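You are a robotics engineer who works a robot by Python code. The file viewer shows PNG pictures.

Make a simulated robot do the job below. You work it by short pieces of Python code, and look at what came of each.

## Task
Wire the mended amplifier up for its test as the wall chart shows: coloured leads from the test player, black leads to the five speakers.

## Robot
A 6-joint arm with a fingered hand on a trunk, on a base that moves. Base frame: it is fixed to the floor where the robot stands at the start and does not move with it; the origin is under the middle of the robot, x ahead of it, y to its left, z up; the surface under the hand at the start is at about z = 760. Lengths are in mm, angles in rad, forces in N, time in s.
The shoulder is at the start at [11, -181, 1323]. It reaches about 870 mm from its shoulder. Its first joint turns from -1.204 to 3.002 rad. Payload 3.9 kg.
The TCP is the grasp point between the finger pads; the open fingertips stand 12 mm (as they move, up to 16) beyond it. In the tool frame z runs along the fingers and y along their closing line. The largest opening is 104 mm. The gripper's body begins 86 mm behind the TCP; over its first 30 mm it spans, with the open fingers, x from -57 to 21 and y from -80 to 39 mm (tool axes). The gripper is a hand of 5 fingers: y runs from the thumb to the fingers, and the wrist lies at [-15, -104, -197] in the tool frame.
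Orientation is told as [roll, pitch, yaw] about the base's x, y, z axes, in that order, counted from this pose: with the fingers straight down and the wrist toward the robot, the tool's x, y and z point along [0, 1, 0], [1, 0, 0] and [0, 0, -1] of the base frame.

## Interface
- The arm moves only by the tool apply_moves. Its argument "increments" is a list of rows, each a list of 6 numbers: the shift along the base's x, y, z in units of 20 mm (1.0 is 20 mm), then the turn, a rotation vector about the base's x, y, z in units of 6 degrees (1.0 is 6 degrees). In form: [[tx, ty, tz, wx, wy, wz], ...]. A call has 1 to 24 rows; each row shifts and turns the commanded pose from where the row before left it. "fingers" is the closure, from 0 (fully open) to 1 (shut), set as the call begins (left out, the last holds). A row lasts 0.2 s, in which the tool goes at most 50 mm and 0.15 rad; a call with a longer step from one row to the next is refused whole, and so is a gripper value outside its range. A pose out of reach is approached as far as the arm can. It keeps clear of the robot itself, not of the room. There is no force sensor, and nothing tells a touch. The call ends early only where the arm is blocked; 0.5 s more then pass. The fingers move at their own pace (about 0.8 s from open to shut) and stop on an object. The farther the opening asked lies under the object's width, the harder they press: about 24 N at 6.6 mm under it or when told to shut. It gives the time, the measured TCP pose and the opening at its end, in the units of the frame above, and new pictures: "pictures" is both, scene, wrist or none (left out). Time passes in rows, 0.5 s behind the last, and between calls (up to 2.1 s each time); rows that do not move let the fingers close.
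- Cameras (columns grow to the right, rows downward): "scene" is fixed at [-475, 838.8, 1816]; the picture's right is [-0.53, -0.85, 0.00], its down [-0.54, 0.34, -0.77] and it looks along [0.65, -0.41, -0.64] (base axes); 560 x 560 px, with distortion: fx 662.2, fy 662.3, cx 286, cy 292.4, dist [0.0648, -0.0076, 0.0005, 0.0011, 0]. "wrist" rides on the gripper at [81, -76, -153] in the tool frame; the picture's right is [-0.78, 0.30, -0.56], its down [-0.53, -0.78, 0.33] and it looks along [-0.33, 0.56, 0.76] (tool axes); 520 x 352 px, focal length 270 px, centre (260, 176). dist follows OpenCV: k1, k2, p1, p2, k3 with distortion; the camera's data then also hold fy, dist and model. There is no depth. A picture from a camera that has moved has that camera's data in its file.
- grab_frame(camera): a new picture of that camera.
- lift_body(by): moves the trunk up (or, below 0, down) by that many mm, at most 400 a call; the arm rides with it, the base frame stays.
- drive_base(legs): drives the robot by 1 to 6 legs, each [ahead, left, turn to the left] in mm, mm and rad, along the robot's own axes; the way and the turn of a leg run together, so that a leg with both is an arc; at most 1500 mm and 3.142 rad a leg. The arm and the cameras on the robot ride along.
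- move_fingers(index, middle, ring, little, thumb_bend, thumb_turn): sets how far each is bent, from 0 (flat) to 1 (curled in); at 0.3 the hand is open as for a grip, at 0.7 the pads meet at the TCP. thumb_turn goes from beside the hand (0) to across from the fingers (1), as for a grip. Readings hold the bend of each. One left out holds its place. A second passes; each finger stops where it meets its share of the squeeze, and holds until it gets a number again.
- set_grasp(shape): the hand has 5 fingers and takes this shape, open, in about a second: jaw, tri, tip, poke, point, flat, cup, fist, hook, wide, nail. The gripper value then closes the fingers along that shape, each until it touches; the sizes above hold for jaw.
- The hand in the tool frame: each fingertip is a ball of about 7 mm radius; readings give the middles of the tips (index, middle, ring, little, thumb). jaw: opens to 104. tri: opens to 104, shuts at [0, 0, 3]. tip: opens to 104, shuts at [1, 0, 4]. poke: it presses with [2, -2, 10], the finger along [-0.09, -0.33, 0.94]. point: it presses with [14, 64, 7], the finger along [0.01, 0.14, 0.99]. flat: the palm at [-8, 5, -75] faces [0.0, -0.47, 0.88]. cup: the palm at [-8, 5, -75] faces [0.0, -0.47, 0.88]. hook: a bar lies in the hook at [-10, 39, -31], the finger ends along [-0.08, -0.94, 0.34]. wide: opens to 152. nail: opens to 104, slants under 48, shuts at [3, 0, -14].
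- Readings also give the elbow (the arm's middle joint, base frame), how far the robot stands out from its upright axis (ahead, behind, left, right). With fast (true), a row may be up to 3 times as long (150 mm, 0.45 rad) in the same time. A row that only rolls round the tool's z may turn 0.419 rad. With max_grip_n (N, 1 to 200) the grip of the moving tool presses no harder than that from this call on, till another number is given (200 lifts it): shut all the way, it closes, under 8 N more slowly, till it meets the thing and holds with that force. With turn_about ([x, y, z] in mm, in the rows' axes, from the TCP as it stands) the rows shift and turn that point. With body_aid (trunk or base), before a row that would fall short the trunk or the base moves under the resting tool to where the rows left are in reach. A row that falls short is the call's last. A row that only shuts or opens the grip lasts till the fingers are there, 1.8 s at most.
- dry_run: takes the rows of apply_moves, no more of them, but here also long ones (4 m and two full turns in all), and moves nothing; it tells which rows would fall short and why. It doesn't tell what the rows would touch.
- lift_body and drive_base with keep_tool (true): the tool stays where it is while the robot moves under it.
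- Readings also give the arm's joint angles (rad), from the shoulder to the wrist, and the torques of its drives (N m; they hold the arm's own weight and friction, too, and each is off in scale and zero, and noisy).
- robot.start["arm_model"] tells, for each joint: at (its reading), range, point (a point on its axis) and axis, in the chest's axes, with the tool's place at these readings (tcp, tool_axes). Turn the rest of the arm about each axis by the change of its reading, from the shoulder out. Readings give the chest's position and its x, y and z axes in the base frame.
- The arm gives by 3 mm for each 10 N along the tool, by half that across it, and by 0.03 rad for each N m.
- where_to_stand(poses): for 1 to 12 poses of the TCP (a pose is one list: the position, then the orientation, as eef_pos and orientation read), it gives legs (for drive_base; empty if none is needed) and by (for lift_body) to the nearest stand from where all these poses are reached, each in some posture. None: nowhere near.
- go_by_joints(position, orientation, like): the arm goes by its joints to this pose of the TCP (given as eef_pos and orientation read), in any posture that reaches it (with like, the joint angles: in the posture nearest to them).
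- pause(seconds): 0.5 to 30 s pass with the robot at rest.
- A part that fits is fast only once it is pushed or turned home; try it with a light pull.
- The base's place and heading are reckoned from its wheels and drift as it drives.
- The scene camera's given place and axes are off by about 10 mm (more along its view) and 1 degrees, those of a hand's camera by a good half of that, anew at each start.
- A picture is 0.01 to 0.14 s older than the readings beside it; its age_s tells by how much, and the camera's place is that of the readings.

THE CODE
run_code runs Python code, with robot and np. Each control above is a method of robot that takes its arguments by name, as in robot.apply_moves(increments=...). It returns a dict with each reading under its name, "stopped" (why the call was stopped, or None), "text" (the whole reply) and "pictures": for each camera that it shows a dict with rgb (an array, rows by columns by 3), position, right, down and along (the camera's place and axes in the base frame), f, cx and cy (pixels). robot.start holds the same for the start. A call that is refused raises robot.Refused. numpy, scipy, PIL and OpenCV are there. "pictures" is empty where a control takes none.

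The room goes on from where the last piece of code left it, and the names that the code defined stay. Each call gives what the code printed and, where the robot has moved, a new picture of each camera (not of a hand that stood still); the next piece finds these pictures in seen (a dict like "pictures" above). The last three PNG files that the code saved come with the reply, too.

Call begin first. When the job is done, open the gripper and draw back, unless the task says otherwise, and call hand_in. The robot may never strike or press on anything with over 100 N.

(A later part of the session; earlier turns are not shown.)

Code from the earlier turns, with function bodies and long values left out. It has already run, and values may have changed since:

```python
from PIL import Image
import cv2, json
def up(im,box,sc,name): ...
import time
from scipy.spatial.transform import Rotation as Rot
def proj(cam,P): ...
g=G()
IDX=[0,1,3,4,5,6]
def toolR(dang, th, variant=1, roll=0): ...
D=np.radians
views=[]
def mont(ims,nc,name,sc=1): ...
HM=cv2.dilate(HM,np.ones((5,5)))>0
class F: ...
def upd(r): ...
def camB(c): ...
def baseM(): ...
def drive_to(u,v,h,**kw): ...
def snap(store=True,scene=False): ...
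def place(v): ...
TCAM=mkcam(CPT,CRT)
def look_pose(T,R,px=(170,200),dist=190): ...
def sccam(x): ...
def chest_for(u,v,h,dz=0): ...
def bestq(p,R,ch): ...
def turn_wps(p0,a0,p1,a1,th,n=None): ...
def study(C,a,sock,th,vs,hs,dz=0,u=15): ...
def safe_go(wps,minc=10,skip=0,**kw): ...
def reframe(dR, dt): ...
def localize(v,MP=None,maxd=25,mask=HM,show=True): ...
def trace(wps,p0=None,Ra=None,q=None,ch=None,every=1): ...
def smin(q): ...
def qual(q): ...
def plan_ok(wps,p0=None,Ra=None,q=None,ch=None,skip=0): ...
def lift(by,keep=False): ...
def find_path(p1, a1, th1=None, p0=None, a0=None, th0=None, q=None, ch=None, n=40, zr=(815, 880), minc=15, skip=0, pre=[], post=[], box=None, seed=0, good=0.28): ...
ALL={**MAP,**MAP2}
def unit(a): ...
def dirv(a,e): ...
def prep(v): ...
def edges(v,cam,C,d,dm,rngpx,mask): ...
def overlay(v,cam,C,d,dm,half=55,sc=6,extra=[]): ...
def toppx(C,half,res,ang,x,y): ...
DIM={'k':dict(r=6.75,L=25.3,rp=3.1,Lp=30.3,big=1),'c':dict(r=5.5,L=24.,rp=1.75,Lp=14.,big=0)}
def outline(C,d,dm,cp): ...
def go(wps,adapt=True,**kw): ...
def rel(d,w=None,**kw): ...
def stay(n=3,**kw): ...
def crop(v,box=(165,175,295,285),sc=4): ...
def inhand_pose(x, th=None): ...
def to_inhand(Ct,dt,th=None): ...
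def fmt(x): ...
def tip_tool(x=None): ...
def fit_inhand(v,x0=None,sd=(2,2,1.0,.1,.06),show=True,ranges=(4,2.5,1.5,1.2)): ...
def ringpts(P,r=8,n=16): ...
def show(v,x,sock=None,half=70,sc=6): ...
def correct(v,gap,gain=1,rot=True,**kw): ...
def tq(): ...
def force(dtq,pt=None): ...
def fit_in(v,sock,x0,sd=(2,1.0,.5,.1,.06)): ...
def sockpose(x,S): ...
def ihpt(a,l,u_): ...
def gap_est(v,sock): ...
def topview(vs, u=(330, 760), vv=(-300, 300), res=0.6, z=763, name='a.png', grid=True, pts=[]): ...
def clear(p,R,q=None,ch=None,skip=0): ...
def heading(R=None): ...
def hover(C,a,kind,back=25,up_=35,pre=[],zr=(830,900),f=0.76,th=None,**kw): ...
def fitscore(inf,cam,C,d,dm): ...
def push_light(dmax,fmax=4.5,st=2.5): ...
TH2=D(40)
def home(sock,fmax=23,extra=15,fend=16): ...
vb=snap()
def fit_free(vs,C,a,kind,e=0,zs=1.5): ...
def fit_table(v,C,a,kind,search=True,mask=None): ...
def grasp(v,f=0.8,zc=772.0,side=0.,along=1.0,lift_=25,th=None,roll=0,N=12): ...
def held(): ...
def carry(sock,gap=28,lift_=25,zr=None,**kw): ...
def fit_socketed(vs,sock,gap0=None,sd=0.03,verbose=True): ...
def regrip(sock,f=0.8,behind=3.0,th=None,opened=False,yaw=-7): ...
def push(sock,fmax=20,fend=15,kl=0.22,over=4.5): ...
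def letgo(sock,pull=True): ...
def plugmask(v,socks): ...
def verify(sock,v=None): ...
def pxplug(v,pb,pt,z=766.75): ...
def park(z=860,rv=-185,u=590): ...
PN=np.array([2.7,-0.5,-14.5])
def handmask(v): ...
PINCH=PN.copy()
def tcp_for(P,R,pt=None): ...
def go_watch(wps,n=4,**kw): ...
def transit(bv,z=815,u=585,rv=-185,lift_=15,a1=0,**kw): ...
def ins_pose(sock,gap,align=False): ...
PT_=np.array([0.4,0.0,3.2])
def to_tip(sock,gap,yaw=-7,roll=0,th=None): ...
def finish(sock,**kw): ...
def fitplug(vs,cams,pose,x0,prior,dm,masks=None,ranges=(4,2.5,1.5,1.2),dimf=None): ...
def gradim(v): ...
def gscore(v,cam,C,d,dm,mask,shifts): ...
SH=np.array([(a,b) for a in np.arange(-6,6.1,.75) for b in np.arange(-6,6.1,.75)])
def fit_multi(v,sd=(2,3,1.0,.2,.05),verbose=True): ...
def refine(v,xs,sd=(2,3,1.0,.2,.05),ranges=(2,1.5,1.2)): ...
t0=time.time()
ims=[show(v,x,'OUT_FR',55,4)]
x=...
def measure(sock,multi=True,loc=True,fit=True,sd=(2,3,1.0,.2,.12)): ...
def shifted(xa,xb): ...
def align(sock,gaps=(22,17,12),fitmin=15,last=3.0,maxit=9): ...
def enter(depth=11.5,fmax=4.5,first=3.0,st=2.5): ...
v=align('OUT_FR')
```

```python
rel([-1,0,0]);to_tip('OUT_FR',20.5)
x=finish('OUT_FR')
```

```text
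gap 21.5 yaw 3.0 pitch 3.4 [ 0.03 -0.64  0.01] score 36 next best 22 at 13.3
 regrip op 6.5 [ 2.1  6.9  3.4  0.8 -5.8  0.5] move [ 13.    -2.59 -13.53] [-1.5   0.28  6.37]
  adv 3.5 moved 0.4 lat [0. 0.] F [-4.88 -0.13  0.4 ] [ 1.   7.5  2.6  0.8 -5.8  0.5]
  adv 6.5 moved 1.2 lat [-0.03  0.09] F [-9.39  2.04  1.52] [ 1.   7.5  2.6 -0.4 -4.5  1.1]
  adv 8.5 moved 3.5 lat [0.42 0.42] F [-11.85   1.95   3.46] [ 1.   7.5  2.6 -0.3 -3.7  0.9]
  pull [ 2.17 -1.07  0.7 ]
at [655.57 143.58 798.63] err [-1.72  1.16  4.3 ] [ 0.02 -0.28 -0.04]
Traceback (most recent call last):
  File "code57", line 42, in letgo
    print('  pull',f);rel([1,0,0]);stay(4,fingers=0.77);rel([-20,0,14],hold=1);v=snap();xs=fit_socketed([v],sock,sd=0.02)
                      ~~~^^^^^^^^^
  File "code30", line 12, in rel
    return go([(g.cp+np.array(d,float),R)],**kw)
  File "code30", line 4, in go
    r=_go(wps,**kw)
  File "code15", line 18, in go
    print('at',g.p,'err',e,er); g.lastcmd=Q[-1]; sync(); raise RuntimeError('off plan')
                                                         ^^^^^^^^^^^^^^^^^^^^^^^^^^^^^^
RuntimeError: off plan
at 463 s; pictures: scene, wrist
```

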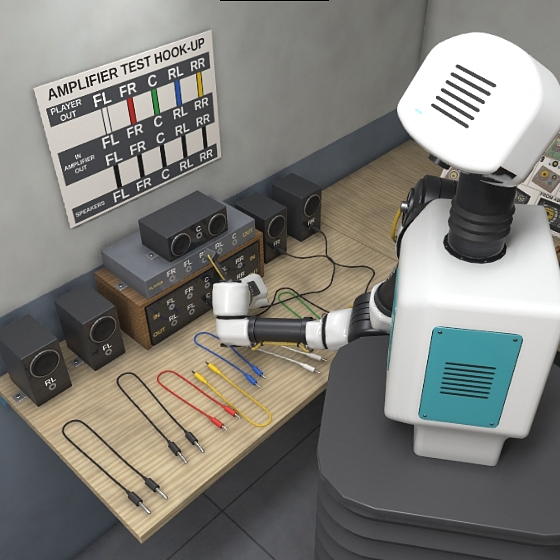

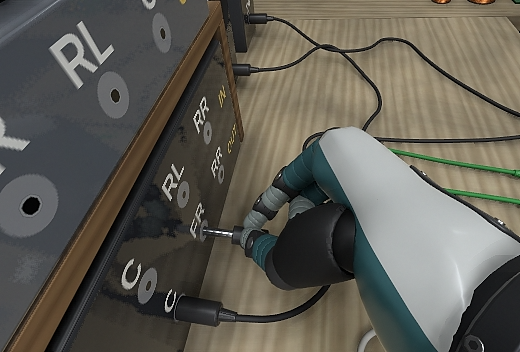

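```python
g.cp,g.cR=g.lastcmd;g.errs=[np.zeros(6)]*4
rel([-1,0,5],tol=8);stay(4,fingers=0.78);rel([-14,0,9],hold=2);va=snap()
mask=lambda v,s_:HM|handmask(v)|plugmask(v,[s_]+list(g.done))
def loc2(v,sock):
    o=localize(v,{n:P for n,P in ALL.items() if n not in g.done and n!=sock},mask=mask(v,sock),show=False,maxd=6);w=dict(v)
    if o: w['cam']=v['camm'];w['p']=v['pm'];w['R']=v['Rm']
    return w
wa=loc2(va,'OUT_FR');pa,Ra=g.cp.copy(),g.cR.copy()
safe_go([(g.cp+[-5,0,8],toolR(D(-7),TH2,1,D(25)))],hold=2,skip=2,minc=3);wb=loc2(snap(),'OUT_FR')
xs=fit_socketed([wa,wb],'OUT_FR',sd=0.1);S=ALL['OUT_FR']
mont([overlay(w,w['cam'],*sockpose(xs,S+xs[3:]),g.dm,50,5) for w in (wa,wb)],2,'a.png');mont(g.ims,4,'b.png')
```

```text
gap 21.7 yaw 3.5 pitch 6.7 [ 0.05 -0.07 -0.42] score 73 next best 50 at 16.9
at 467 s; pictures: scene, wrist, a.png, b.png
```

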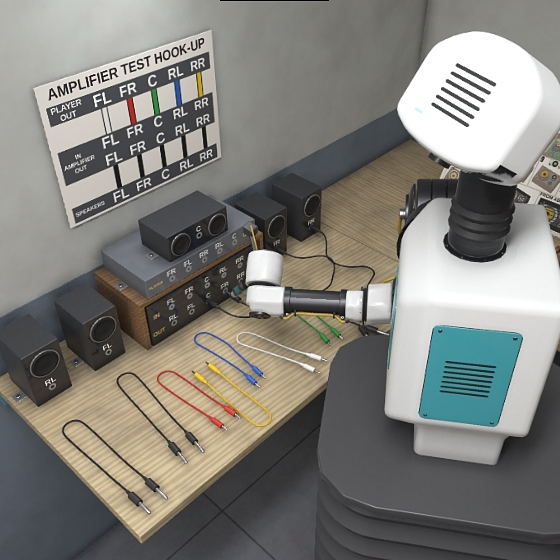

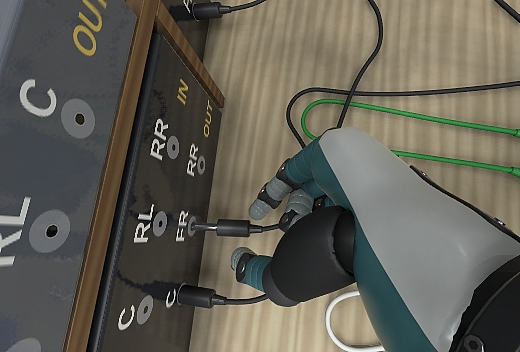

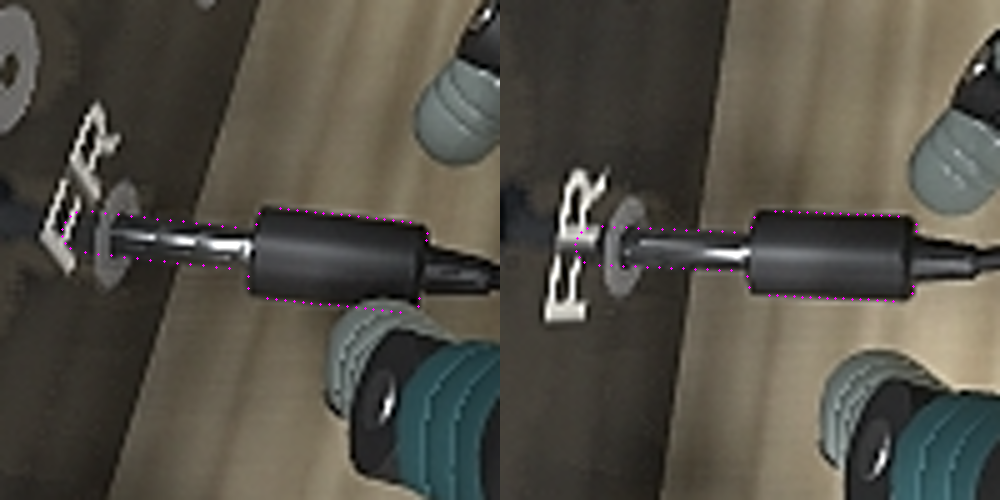

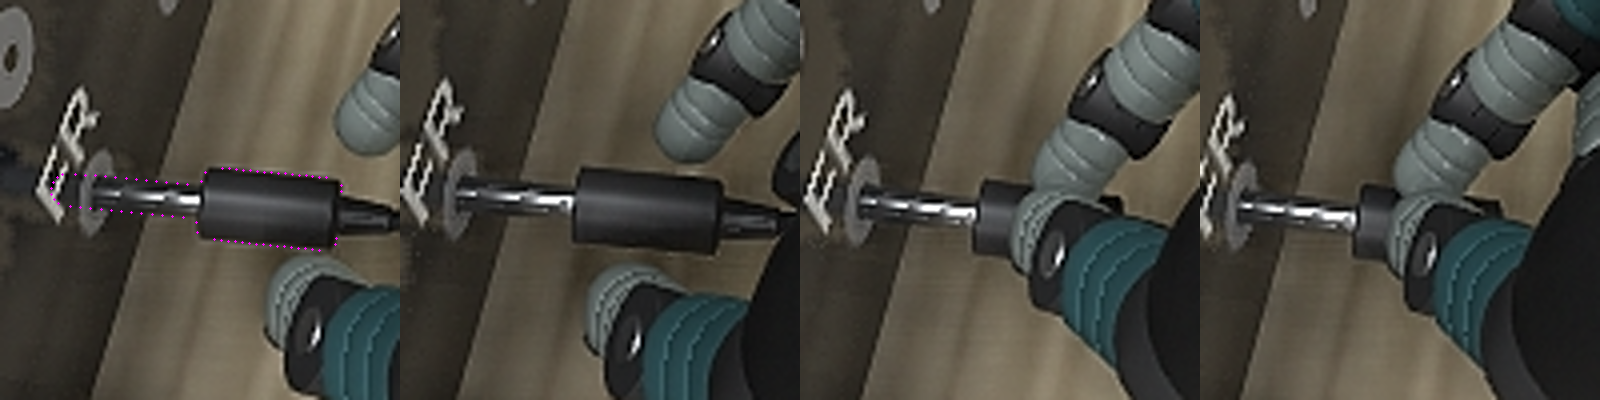

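```python
def regrip(sock,f=0.8,behind=2.5,th=None,yaw=-7,roll=0,pre=None,N=200):
    th=TH2 if th is None else th
    S=ALL[sock];dm=g.dm;R=toolR(D(yaw),th,1,roll)
    if pre is None:
        p0,Ra=g.cp.copy(),g.cR.copy();safe_go([(g.cp+[-4,0,7],toolR(D(yaw),th,1,roll+D(25)))],hold=2,skip=2,minc=0);wb=loc2(snap(),sock)
    else: p0,Ra,wb=pre
    go([(p0,Ra)],hold=2,fingers=f);v=loc2(snap(),sock);xs=fit_socketed([v,wb],sock,sd=0.1)
    C,d=sockpose(xs,S+xs[3:]*0.5);w=Rot.from_matrix(R@g.cR.T).as_rotvec()
    P=C-d*behind;dd=P-R@PT_-v['p'];dd[2]-=0.4
    g.ims=[overlay(v,v['cam'],C,d,dm,50,4)]
    rel(dd*[1,1,0.4],w,step=5,rstep=0.05);rel(dd*[0,0,0.6],step=4,hold=1);v7=snap();T=tq();stay(5,fingers=1,max_grip_n=N);fz=force(tq()-T,PT_)
    sep=g.tips[0][1]-g.tips[4][1];print(' regrip sep %.1f'%sep,g.tips[[0,4]].ravel(),'move',dd,fz)
    g.ims+=[crop(v7,(185,180,285,280)),crop(snap(),(185,180,285,280))]
    if sep<2*dm['r']+4: mont(g.ims,3,'c.png');stay(3,fingers=f);raise RuntimeError('regrip missed')
    off=(S-P)*[0,1,1]
    if np.linalg.norm(off)>0.5: rel(off,step=2,tol=7)
    g.gap=xs[0]
def letgo(sock,pull=True):
    f=g.f;back=max(0,-f[0])/2.6;rel([-back,0,0],tol=14,step=4);f=force(tq()-g.T0,PT_)
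    for i in range(5):
        if f[0]>(1.8 if pull else -1): break
        rel([-1.2,0,0],tol=14);f=force(tq()-g.T0,PT_)
    print('  pull',f);rel([1,0,0],tol=14);stay(4,fingers=0.78);rel([-22,0,16],hold=2)
def push(sock,fmax=20,fend=15,kl=0.22,over=3.0):
    rel([0.5,0,0],tol=7);g.T0=T0=(tq()+np.array(stay(1)['joint torques'])[IDX])/2;tot=0.5;u0=g.p[0]-0.5;lat=np.zeros(2);f=np.zeros(3);log=[]
    for i in range(32):
        fa=-f[0];st=3 if fa<8 else 2 if fa<fmax-4 else 1.2
        dl=np.clip(f[1:]*kl,-0.6,0.6);dl=np.clip(lat+dl,-2,2)-lat;lat+=dl
        rel([st,*dl],tol=14,rtol=4);tot+=st;f=force(tq()-T0,PT_);mv=g.p[0]-u0
        log.append('%.0f:%.1f/%.0fN'%(tot,mv,-f[0]))
        if -f[0]>fmax or abs(g.tips[0][1]-g.tips[4][1])<12 or (mv>g.gap+over and -f[0]>fend) or mv>g.gap+over+4: break
    print('  push adv:moved/F',' '.join(log),'lat',lat,'F',f,g.tips[[0,4]].ravel())
    g.f=f;g.ims.append(crop(snap(),(195,180,295,280)))
def finish(sock,pk={},**kw):
    regrip(sock,**kw);push(sock,**pk);letgo(sock);v=snap();x,im=verify(sock,v);g.ims+=[im,crop(v,(170,180,270,280))];mont(g.ims,3,'c.png')
    if x[0]<0.8: g.done[sock]='x';print('DONE',sock)
    return x
x=finish('OUT_FR',pre=(pa,Ra,wb))
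```

```text
gap 21.7 yaw 3.3 pitch 7.1 [ 0.03 -0.15 -0.2 ] score 71 next best 49 at 16.2
 regrip sep 22.1 [  2.2  10.1   3.8  -0.5 -12.    3.1] move [ 11.78  -0.96 -19.95] [-0.03  0.41 -0.07]
  push adv:moved/F 4:3.4/4N lat [0. 0.] F [-3.85 -0.13 -7.66] [ 2.   4.7  2.1 -1.9 -6.3  0.9]
  pull [  2.04  -1.25 -10.57]
 rings 6 res 0.07 dev [-0.26  0.13  0.09]
gap 22.9 yaw 0.8 pitch 0.3 [ 0.   -0.17 -0.35] score 31 next best 25 at 14.8
 GAP OUT_FR 23.01 [0.81 0.31] [ 0.   -0.01 -0.01]
at 479 s; pictures: scene, wrist, c.png
```

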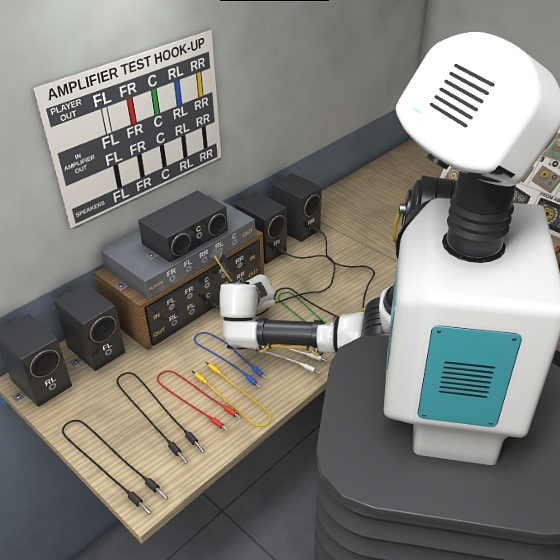

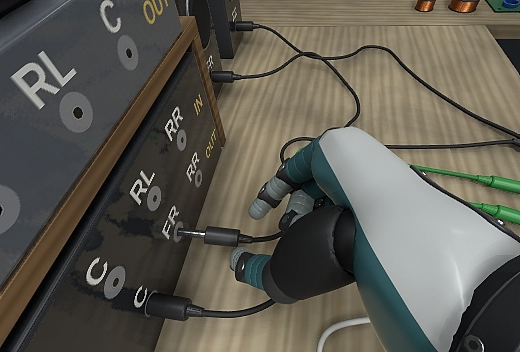

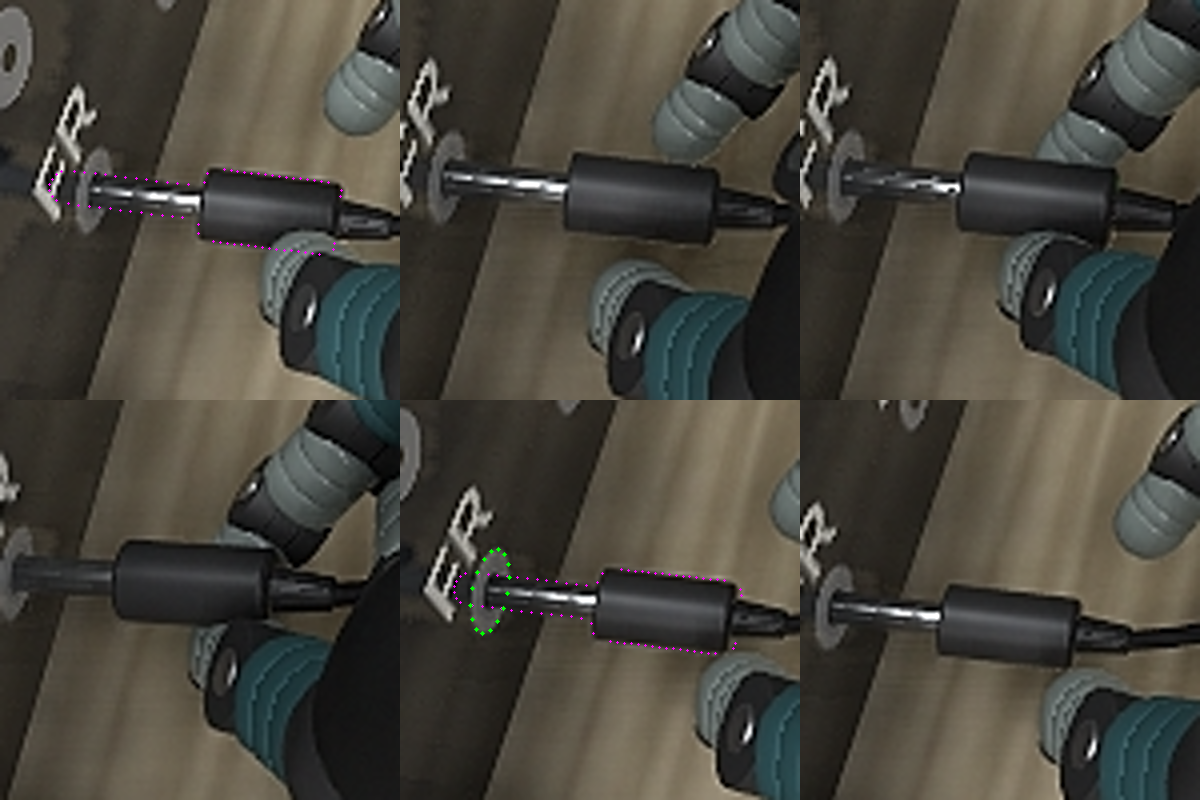

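```python
for w in views[-7:]:
    place(w);t=w['p']+w['tips'][[0,4]]@w['R'].T-S;print('tips rel socket',t.ravel(),'cmd z',w['cp'][2]-w['p'][2])
sock='OUT_FR';R=toolR(D(-7),TH2);pa=S-[23+12.6+15,0,-12]-R@PT_;Ra=R
go([(pa,Ra)],hold=2);wa=loc2(snap(),sock)
safe_go([(g.cp+[-4,0,7],toolR(D(-7),TH2,1,D(30)))],hold=2,skip=2,minc=0);wb=loc2(snap(),sock)
safe_go([(pa+[-4,0,10],toolR(D(5),TH2,1,D(-15)))],hold=2,skip=2,minc=0);wc=loc2(snap(),sock)
for ws in ([wa,wb],[wb,wc],[wa,wb,wc]): xs=fit_socketed(ws,sock,sd=0.15);print(sockpose(xs,S+xs[3:])[0]-S)
mont([overlay(w,w['cam'],*sockpose(xs,S+xs[3:]),g.dm,50,5) for w in (wa,wb,wc)],3,'a.png')
```

```text
tips rel socket [-50.63 -18.58  14.25 -46.77  18.23  13.59] cmd z -0.26422021421103636
tips rel socket [-56.36 -16.97  14.39 -52.99  16.66  29.48] cmd z 0.3785906522765572
tips rel socket [-49.17 -18.08  15.45 -46.86  16.18  15.17] cmd z -1.1615154533578789
tips rel socket [-37.86 -18.71  -6.4  -35.53  15.55  -6.63] cmd z 0.7182603830781318
tips rel socket [-36.69 -12.36  -5.67 -36.55   9.88  -6.92] cmd z 0.9042747424820163
tips rel socket [-35.63  -5.41  -3.47 -38.03   5.96  -5.07] cmd z 4.506474102847051
tips rel socket [-60.81 -18.42  13.62 -55.89  19.57  14.44] cmd z 0.4528714126857949
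gap 21.7 yaw 3.8 pitch 7.1 [ 0.05 -0.14 -0.34] score 82 next best 54 at 16.4
[-33.95  -2.43  -4.57]
gap 21.7 yaw 3.8 pitch 7.1 [ 0.06 -0.16 -0.41] score 78 next best 63 at 19.9
[-33.95  -2.43  -4.64]
gap 21.7 yaw 3.8 pitch 7.0 [ 0.06 -0.15 -0.43] score 116 next best 82 at 17.4
[-33.95  -2.43  -4.63]
at 483 s; pictures: scene, wrist, a.png
```

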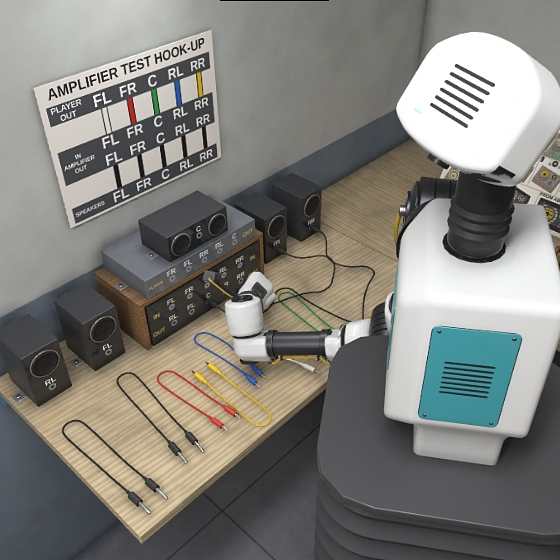

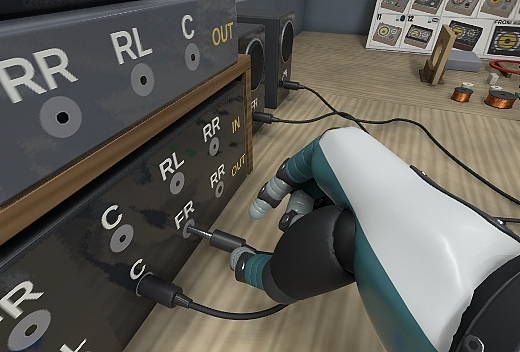

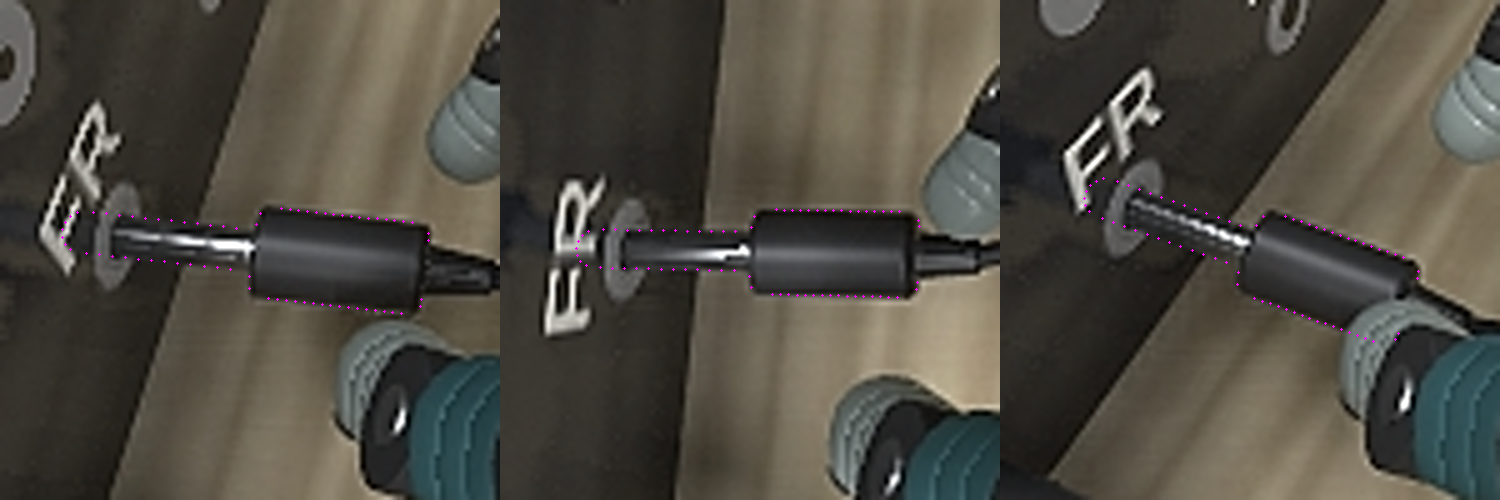

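```python
def regrip(sock,f=0.8,behind=2.5,th=None,yaw=-7,roll=0,pre=None,N=200,hi=0.8):
    th=TH2 if th is None else th
    S=ALL[sock];dm=g.dm;R=toolR(D(yaw),th,1,roll)
    if pre is None:
        p0,Ra=g.cp.copy(),g.cR.copy();safe_go([(g.cp+[-4,0,7],toolR(D(yaw),th,1,roll+D(25)))],hold=2,skip=2,minc=0);wb=loc2(snap(),sock)
    else: p0,Ra,wb=pre
    go([(p0,Ra)],hold=2,fingers=f);v=loc2(snap(),sock);xs=fit_socketed([v,wb],sock,sd=0.12)
    C,d=sockpose(xs,S+xs[3:]*0.7);w=Rot.from_matrix(R@g.cR.T).as_rotvec()
    P=C-d*behind;tgt=P-R@PT_+[0,0,hi];dd=tgt-v['p']
    g.ims=[overlay(v,v['cam'],C,d,dm,50,4)]
    rel(dd*[1,1,0.4],w,step=5,rstep=0.05);rel(dd*[0,0,0.6],step=4,hold=2);v7=loc2(snap(),sock);e=tgt-v7['p'];print(' before closing, error',e)
    if np.abs(e[1:]).max()>0.5: rel(e*[0,.8,.8],hold=1)
    T=tq();stay(5,fingers=1,max_grip_n=N);fz=force(tq()-T,PT_)
    sep=g.tips[0][1]-g.tips[4][1];print(' regrip sep %.1f'%sep,g.tips[[0,4]].ravel(),fz)
    g.ims+=[crop(v7,(185,180,285,280)),crop(snap(),(185,180,285,280))]
    if sep<2*dm['r']+4: mont(g.ims,3,'c.png');stay(3,fingers=f);raise RuntimeError('regrip missed')
    off=(S-P)*[0,1,1]
    if np.linalg.norm(off)>0.5:
        wv=np.cross(d,[1,0,0])*0.7;rel(off+R@PT_-Rot.from_rotvec(wv).as_matrix()@R@PT_,wv,step=2,rstep=0.04,tol=7)
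    g.gap=xs[0]
def finish(sock,pk={},**kw):
    regrip(sock,**kw);push(sock,**pk)
    ok=g.tips[0][1]-g.tips[4][1]>14
    letgo(sock,pull=ok);v=snap();x,im=verify(sock,v);g.ims+=[im,crop(v,(170,180,270,280))];mont(g.ims,3,'c.png')
    if x[0]<0.8: g.done[sock]='x';print('DONE',sock)
    return x
x=finish('OUT_FR',pre=(pa,Ra,wb),N=18)
```

```text
gap 21.7 yaw 3.8 pitch 7.0 [ 0.06 -0.18 -0.38] score 76 next best 52 at 16.9
 before closing, error [-0.5  -0.3  -0.39]
 regrip sep 21.6 [  0.9  10.3   5.   -0.2 -11.3   2.8] [ 0.22  0.67 -0.28]
  push adv:moved/F 4:2.0/3N 6:5.2/6N 10:7.6/4N 12:10.3/6N 16:11.8/9N 18:12.4/11N 20:13.5/13N 22:17.5/11N 24:18.8/11N 26:20.5/11N 28:23.3/12N 30:23.5/14N 32:23.9/15N 34:24.3/18N 35:27.7/15N lat [1.92 1.32] F [-15.04   0.98   0.18] [ 0.2 11.5  4.3 -4.6 -8.7  1.8]
  pull [ 3.82 -3.19 -3.33]
 rings 5 res 0.11 dev [-0.3   0.19 -0.52]
gap 0.2 yaw 0.0 pitch 0.1 [ 0.    0.1  -0.09] score 26 next best 19 at 4.4
 GAP OUT_FR 0.20 [-0.21  0.18] [ 0.    0.05 -0.02]
DONE OUT_FR
at 504 s; pictures: scene, wrist, c.png
```

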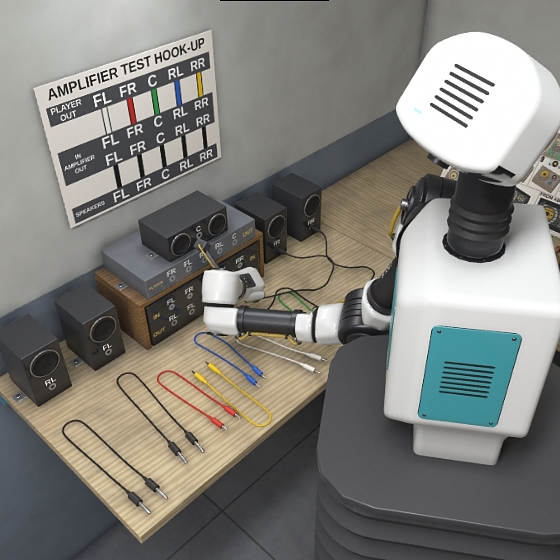

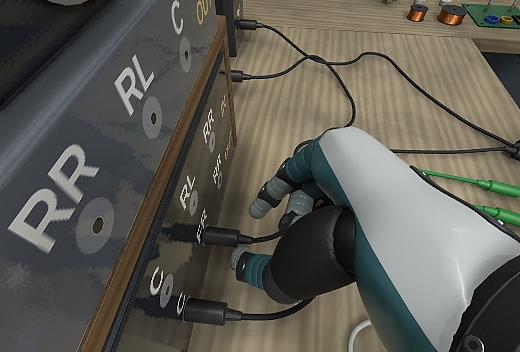

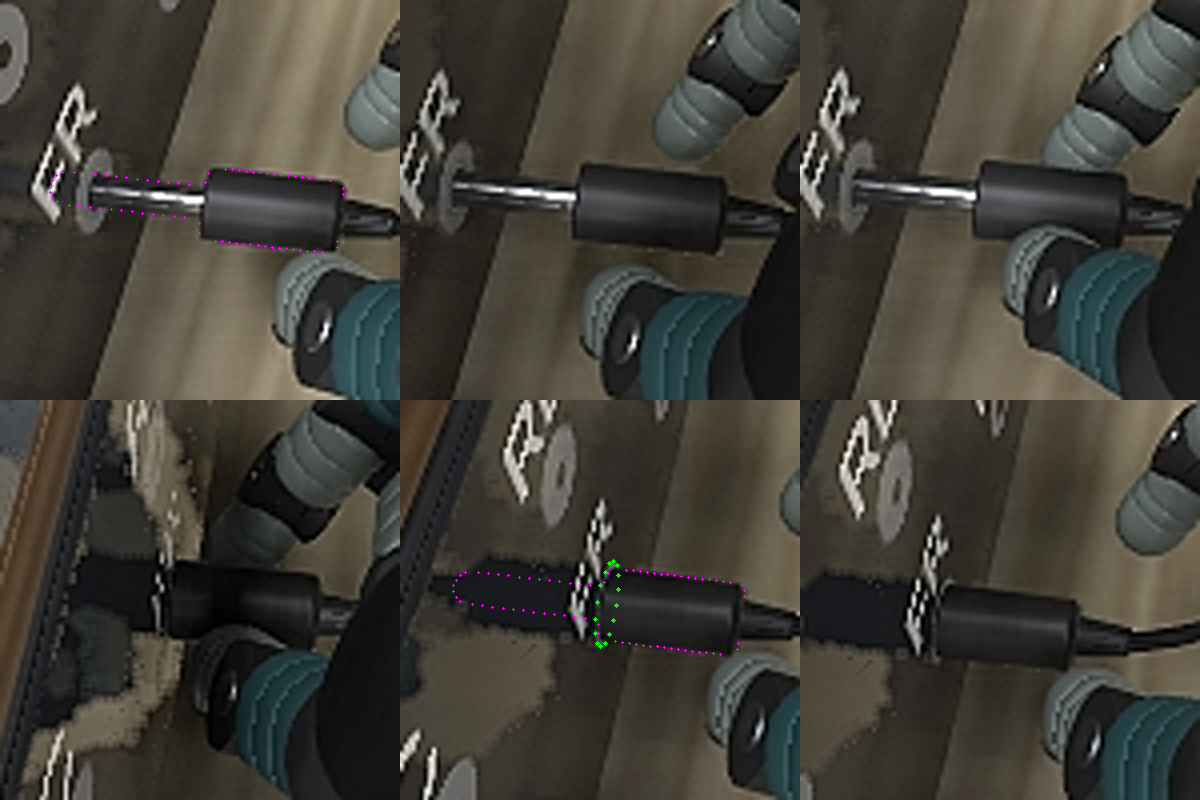

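```python
v=snap();A,a=pxplug(v,(512,152),(530,160))
def nail_ready(f=0.78):
    if g.r['shape']!='nail': upd(robot.set_grasp(shape='nail'))
    stay(4,fingers=f)
def park(z=860,rv=-185,u=590):
    b=baseM();safe_go([(g.cp+[-15,0,30],g.cR),(np.array([u,b[1]+rv,z]),toolR(D(15),D(30)))],skip=0,minc=3)
park();nail_ready();drive_to(15,20,0.6)
TH=D(28)
wps=find_path([470,-190,830],D(150),zr=(830,880),skip=2);go(wps,hold=2);v=snap()
topview([v],u=(330,600),vv=(-300,50),res=0.4)
```

```text
[391.21  -1.   766.75] 145.85051903052454
base [19.93 13.62  0.59] tcp [ 593.57 -174.17  860.13]
path q 0.30 (35.0, 4, 4) [array([513., -64., 849.]), array([ 606., -124.,  843.]), array([ 470., -190.,  830.])]
at 519 s; pictures: scene, wrist, a.png
```

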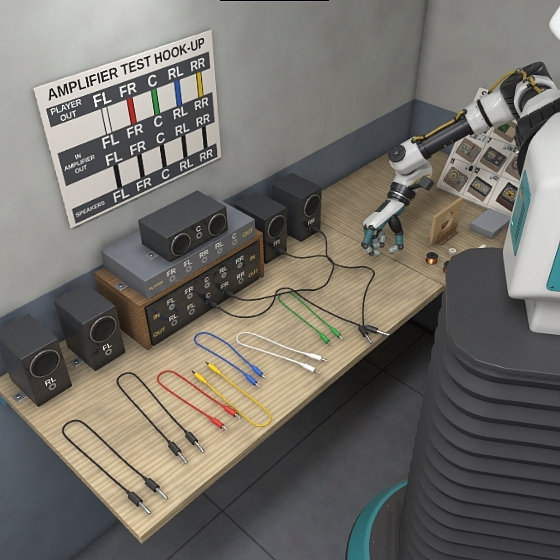

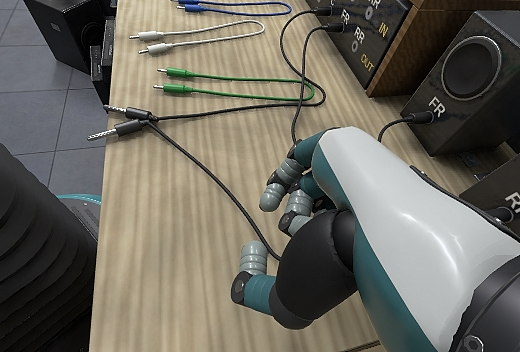

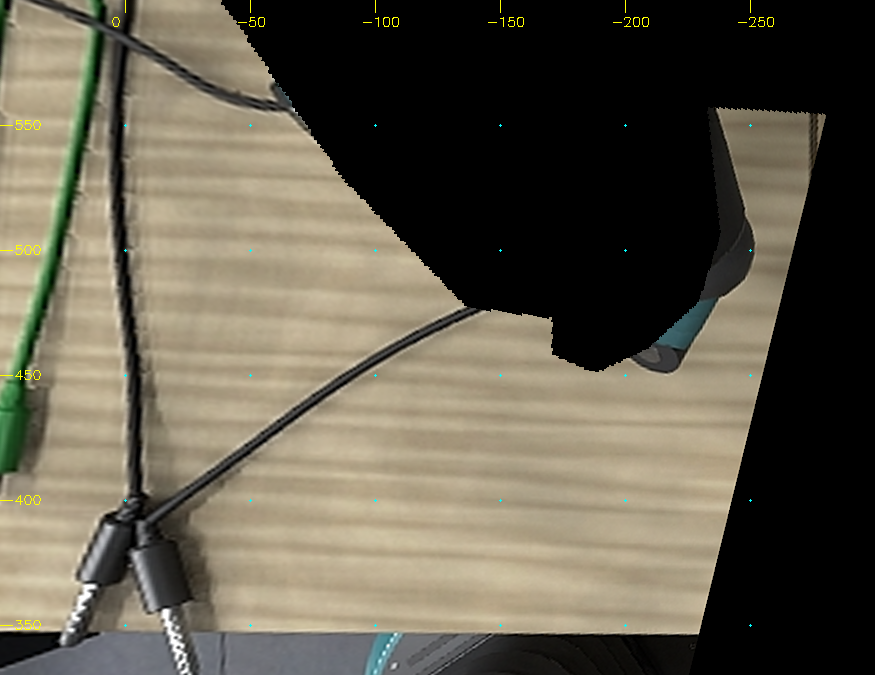

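```python
cv2.fillPoly(HMu:=HM.astype(np.uint8),[np.array([(240,240),(270,240),(360,280),(300,332),(275,325),(228,300)])],1);HM=HMu>0
ims=[]
safe_go([(np.array([540,-140,830.]),toolR(D(100),TH))],hold=2,skip=2);va=snap()
safe_go([(np.array([530,-150,815.]),toolR(D(50),TH))],hold=2,skip=2);vb=snap()
up(va['rgb'],(60,60,300,300),4,'a.png');up(vb['rgb'],(60,40,340,300),4,'b.png')
up(robot.grab_frame(camera='scene')['pictures']['scene']['rgb'],(260,215,420,350),7,'c.png')
```

```text
Traceback (most recent call last):
  File "code77", line 4, in <module>
    safe_go([(np.array([540,-140,830.]),toolR(D(100),TH))],hold=2,skip=2);va=snap()
    ~~~~~~~^^^^^^^^^^^^^^^^^^^^^^^^^^^^^^^^^^^^^^^^^^^^^^^^^^^^^^^^^^^^^^
  File "code21", line 5, in safe_go
    if m<0.02 or cl[0]<minc: raise RuntimeError('unsafe plan %s %s'%(m,cl))
                             ^^^^^^^^^^^^^^^^^^^^^^^^^^^^^^^^^^^^^^^^^^^^^^
RuntimeError: unsafe plan -9 (76.8, 6, 5)
at 519 s; pictures: none, as the robot has not moved
```

```python
go(find_path([560,-110,815],D(100),zr=(800,850),skip=2),hold=2);va=snap()
go(find_path([560,-170,815],D(40),zr=(800,850),skip=2),hold=2);vb=snap()
mont([va['rgb'],vb['rgb']],1,'a.png',2.4)
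up(robot.grab_frame(camera='scene')['pictures']['scene']['rgb'],(260,215,420,350),7,'c.png')
```

```text
path q 0.23 (61.9, 6, 5) [array([ 515., -150.,  822.]), array([ 560., -110.,  815.])]
path q 0.56 (61.8, 6, 5) [array([ 560., -140.,  815.]), array([ 560., -170.,  815.])]
at 524 s; pictures: scene, wrist, a.png, c.png
```

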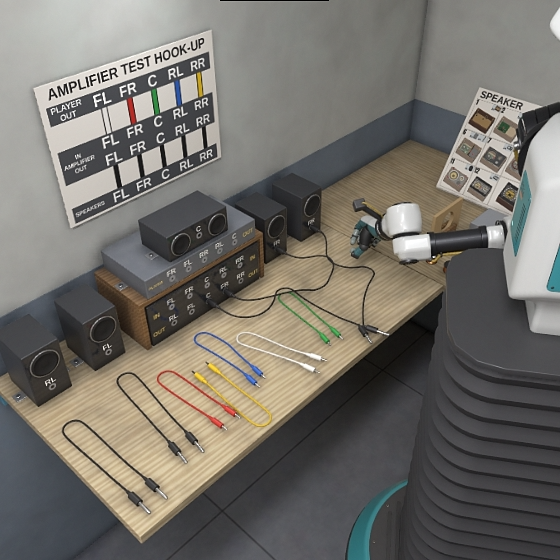

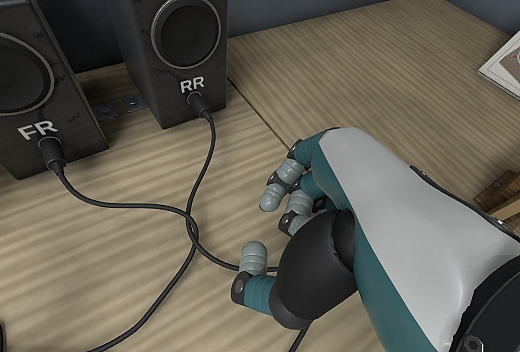

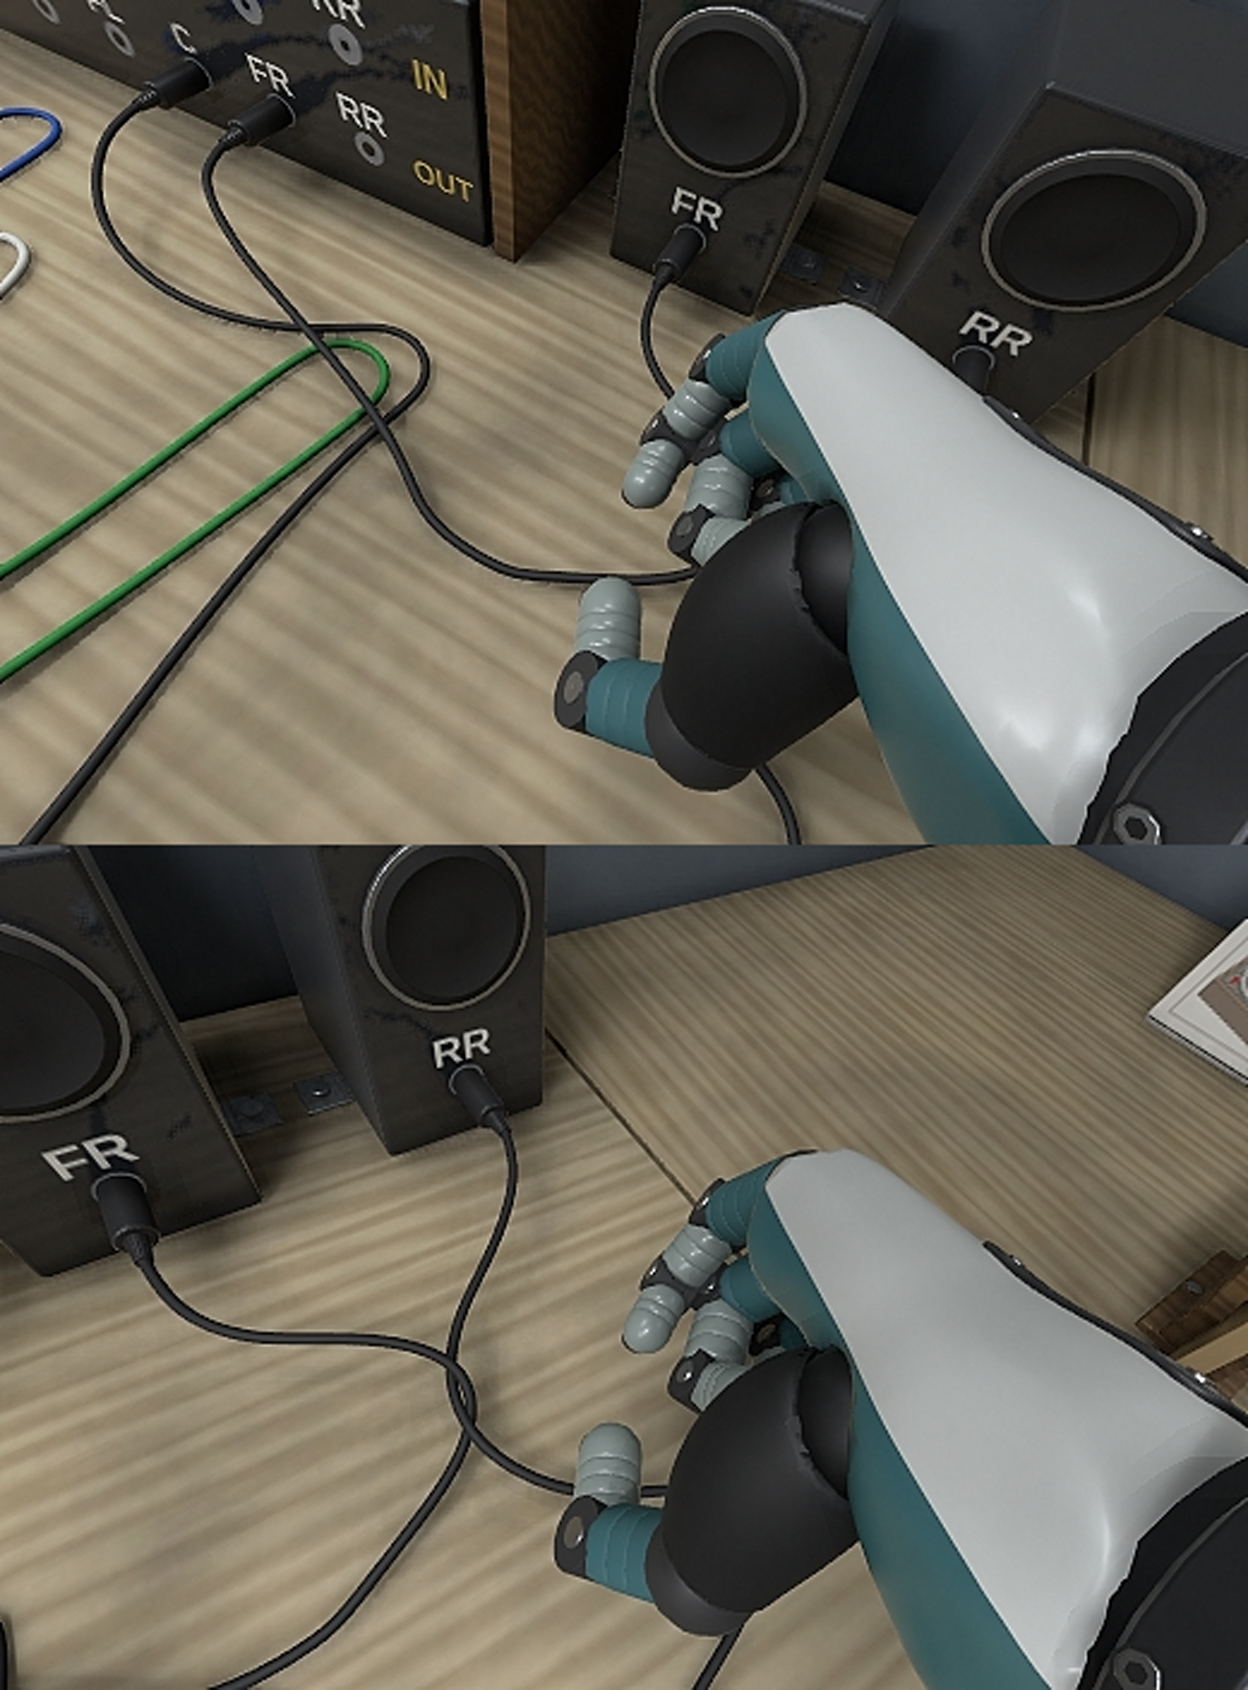

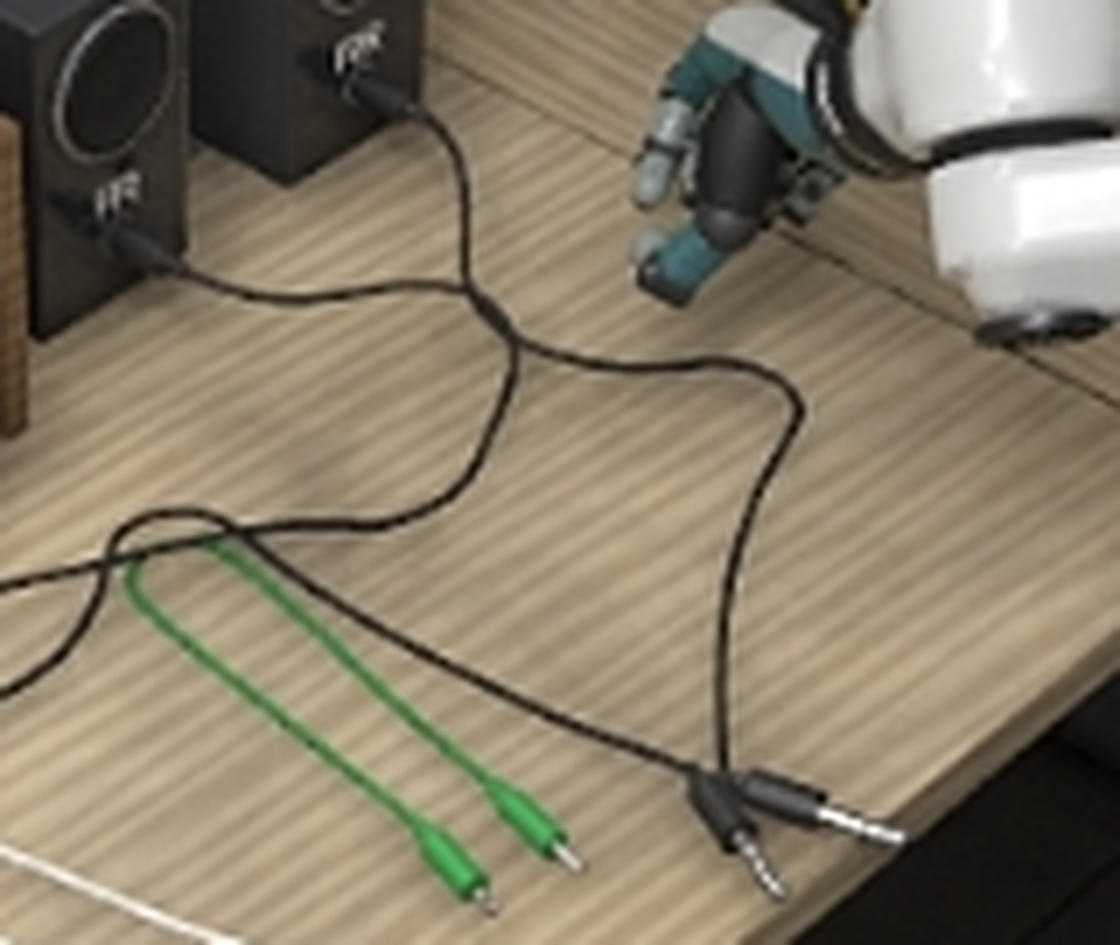

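```python
def set_shape(sh,f=0.78):
    global TH,PINCH
    if g.r['shape']!=sh: upd(robot.set_grasp(shape=sh))
    stay(4,fingers=f)
    TH,PINCH=(D(28),PN.copy()) if sh=='nail' else (D(33),np.array([0.1,-0.3,3.9]))
def stands(C,a,vs,th=None,h=0.6,dz=0):
    R=toolR(a,TH if th is None else th);out=[]
    for bv in vs:
        ch=chest_for(15,bv,h,dz);q=bestq(tcp_for(C,R),R,ch);q2=bestq(tcp_for(C,R)+[20,0,55],R,ch)
        out.append('%d: %s/%s'%(bv,'-' if q is None else '%.2f'%qual(q),'-' if q2 is None else '%.2f'%qual(q2)))
    print(' '.join(out))
rel([0,0,40]);set_shape('tip')
stands([380,8,767],D(157),(14,60,110,160));stands([370,-14,767],D(196),(14,60,110,160,220),D(28))
drive_to(15,70,0.6)
v=hover([379,6],D(157),'k',zr=(820,870),f=0.8)
up(v['rgb'],(130,170,310,320),6,'b.png')
```

```text
14: 0.58/0.58 60: 0.70/0.58 110: 0.72/0.51 160: 0.62/0.35
14: 0.24/0.20 60: 0.31/0.29 110: 0.39/0.40 160: 0.47/0.51 220: 0.53/0.46
base [12.12 68.2   0.59] tcp [ 555.05 -113.44  855.33]
path q 0.28 (48.1, 6, 5) [array([509., -50., 838.]), array([404.,  -4., 830.]), array([404.,  -4., 805.])]
table fit [382.14   0.04] 156.5 deg score 32.0
at 535 s; pictures: scene, wrist, a.png, b.png
```

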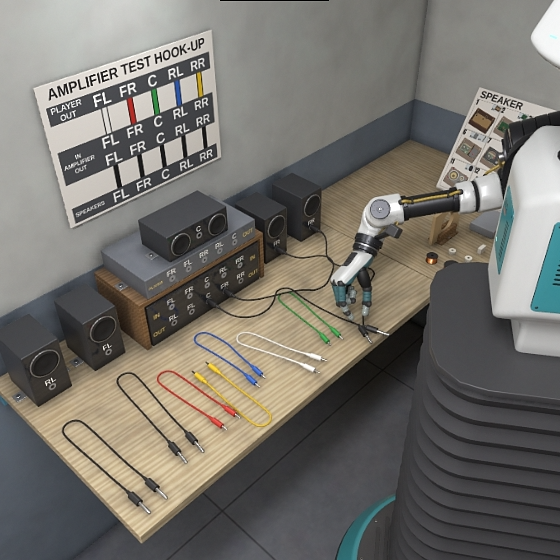

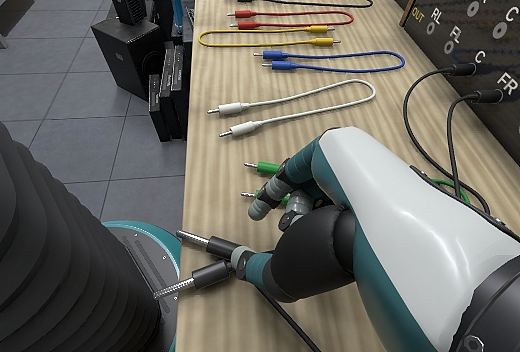

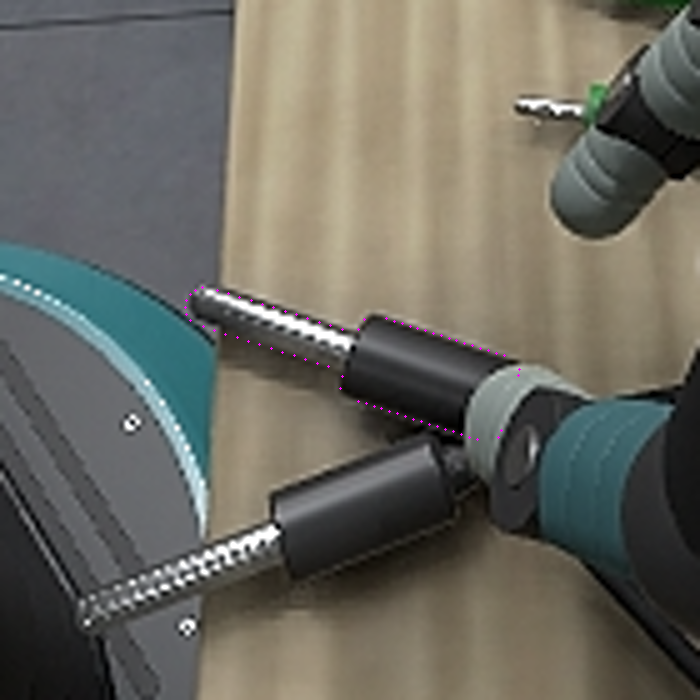

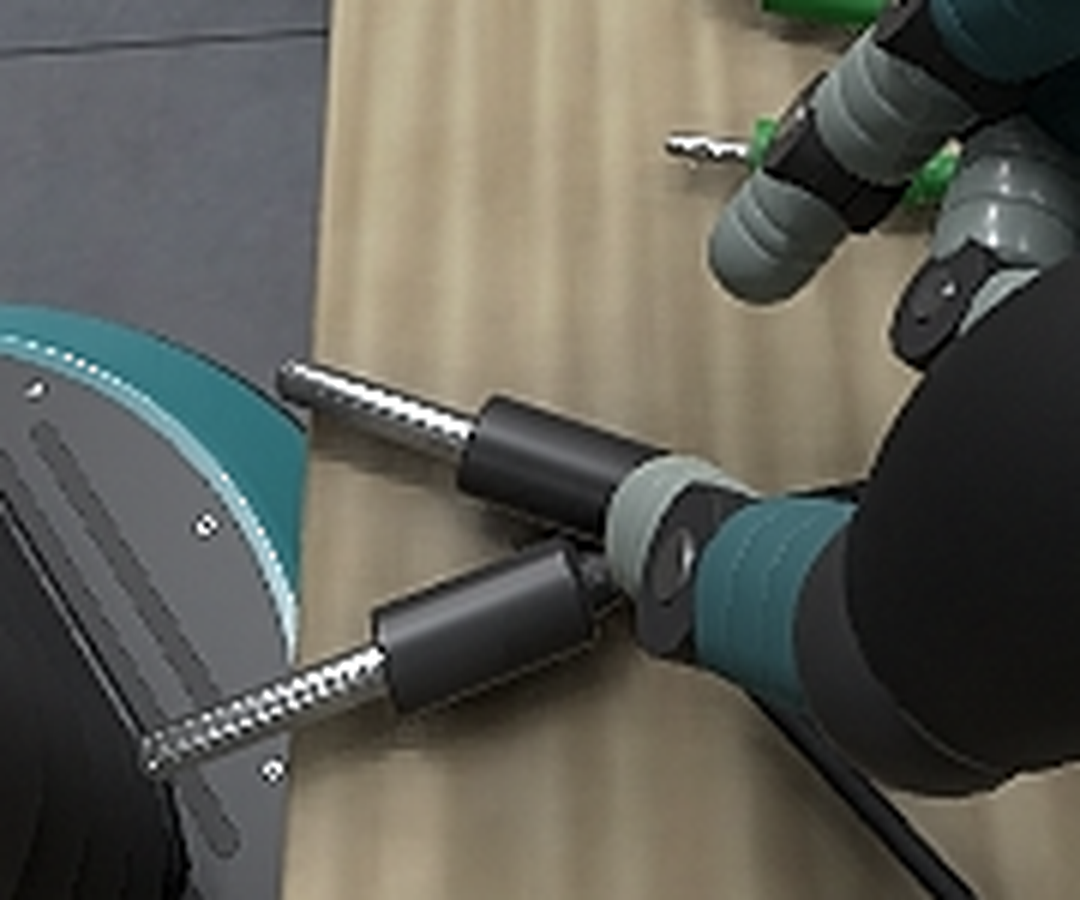

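```python
k3b=g.tgt
A,a=pxplug(v,(210,274),(156,296))
R=toolR(a,TH);p=tcp_for(A-dirv(a,0)*20,R)+[0,0,35]
safe_go([(p,R)],skip=2,hold=2);v=snap();C,a=fit_table(v,A,a,'k');g.tgt=(C,a,'k')
Ci=C+dirv(a,0)*5+dirv(a-np.pi/2,0)*15.5;dd=Ci-k3b[0];print('index centre to C plug axis',abs(dd@dirv(k3b[1]+np.pi/2,0)),'along',dd@dirv(k3b[1],0))
Image.fromarray(overlay(v,v['cam'],C,dirv(a,0),DIM['k'],70,5)).save('a.png')
v=grasp(v,f=0.825,along=-5,N=10,lift_=8)
R=toolR(D(170),TH)
go_watch([(np.array([395,-45,780.]),toolR(D(185),TH)),(np.array([425,-80,780.]),R)],n=2)
rel([0,0,773.5-g.cp[2]],step=4,hold=1,tol=7);stay(3,fingers=0.8);g.hold=False;rel([15,0,40],step=10,hold=1);v=snap()
```

```text
[370.95 -19.14 766.75] 196.62402475521586
table fit [371.34 -18.12] 196.0 deg score 35.1
index centre to C plug axis 12.182621678335895 along 16.37950390162429
table fit [371.39 -17.49] 196.2 deg score 23.1
 fine [0.42 0.8 ] z 788.6 789.4
 shut: op 9.4 [  1.5  11.8   3.4   0.7 -10.2   3.6] z 772.8 772.8 772.4
 on bench C [-4.04  0.8  -6.08] yaw 0.0 pitch 0.1
 lifted: op 9.4 [  1.5  11.8   3.4  -0.4 -10.7   2.8]
multi score 20.1 C [-2.42  0.44 -6.57] yaw -2.1 pitch -0.6
    [395. -45. 780.] 185 [  1.5  11.8   3.4  -0.4 -10.7   2.8] 9.4
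    [415. -68. 780.] 175 [  1.5  11.8   3.4  -0.4 -10.7   2.8] 9.4
    [425. -81. 779.] 170 [  1.5  11.8   3.4  -0.4 -10.7   2.8] 9.4
at 549 s; pictures: scene, wrist, a.png, b.png, c.png
```

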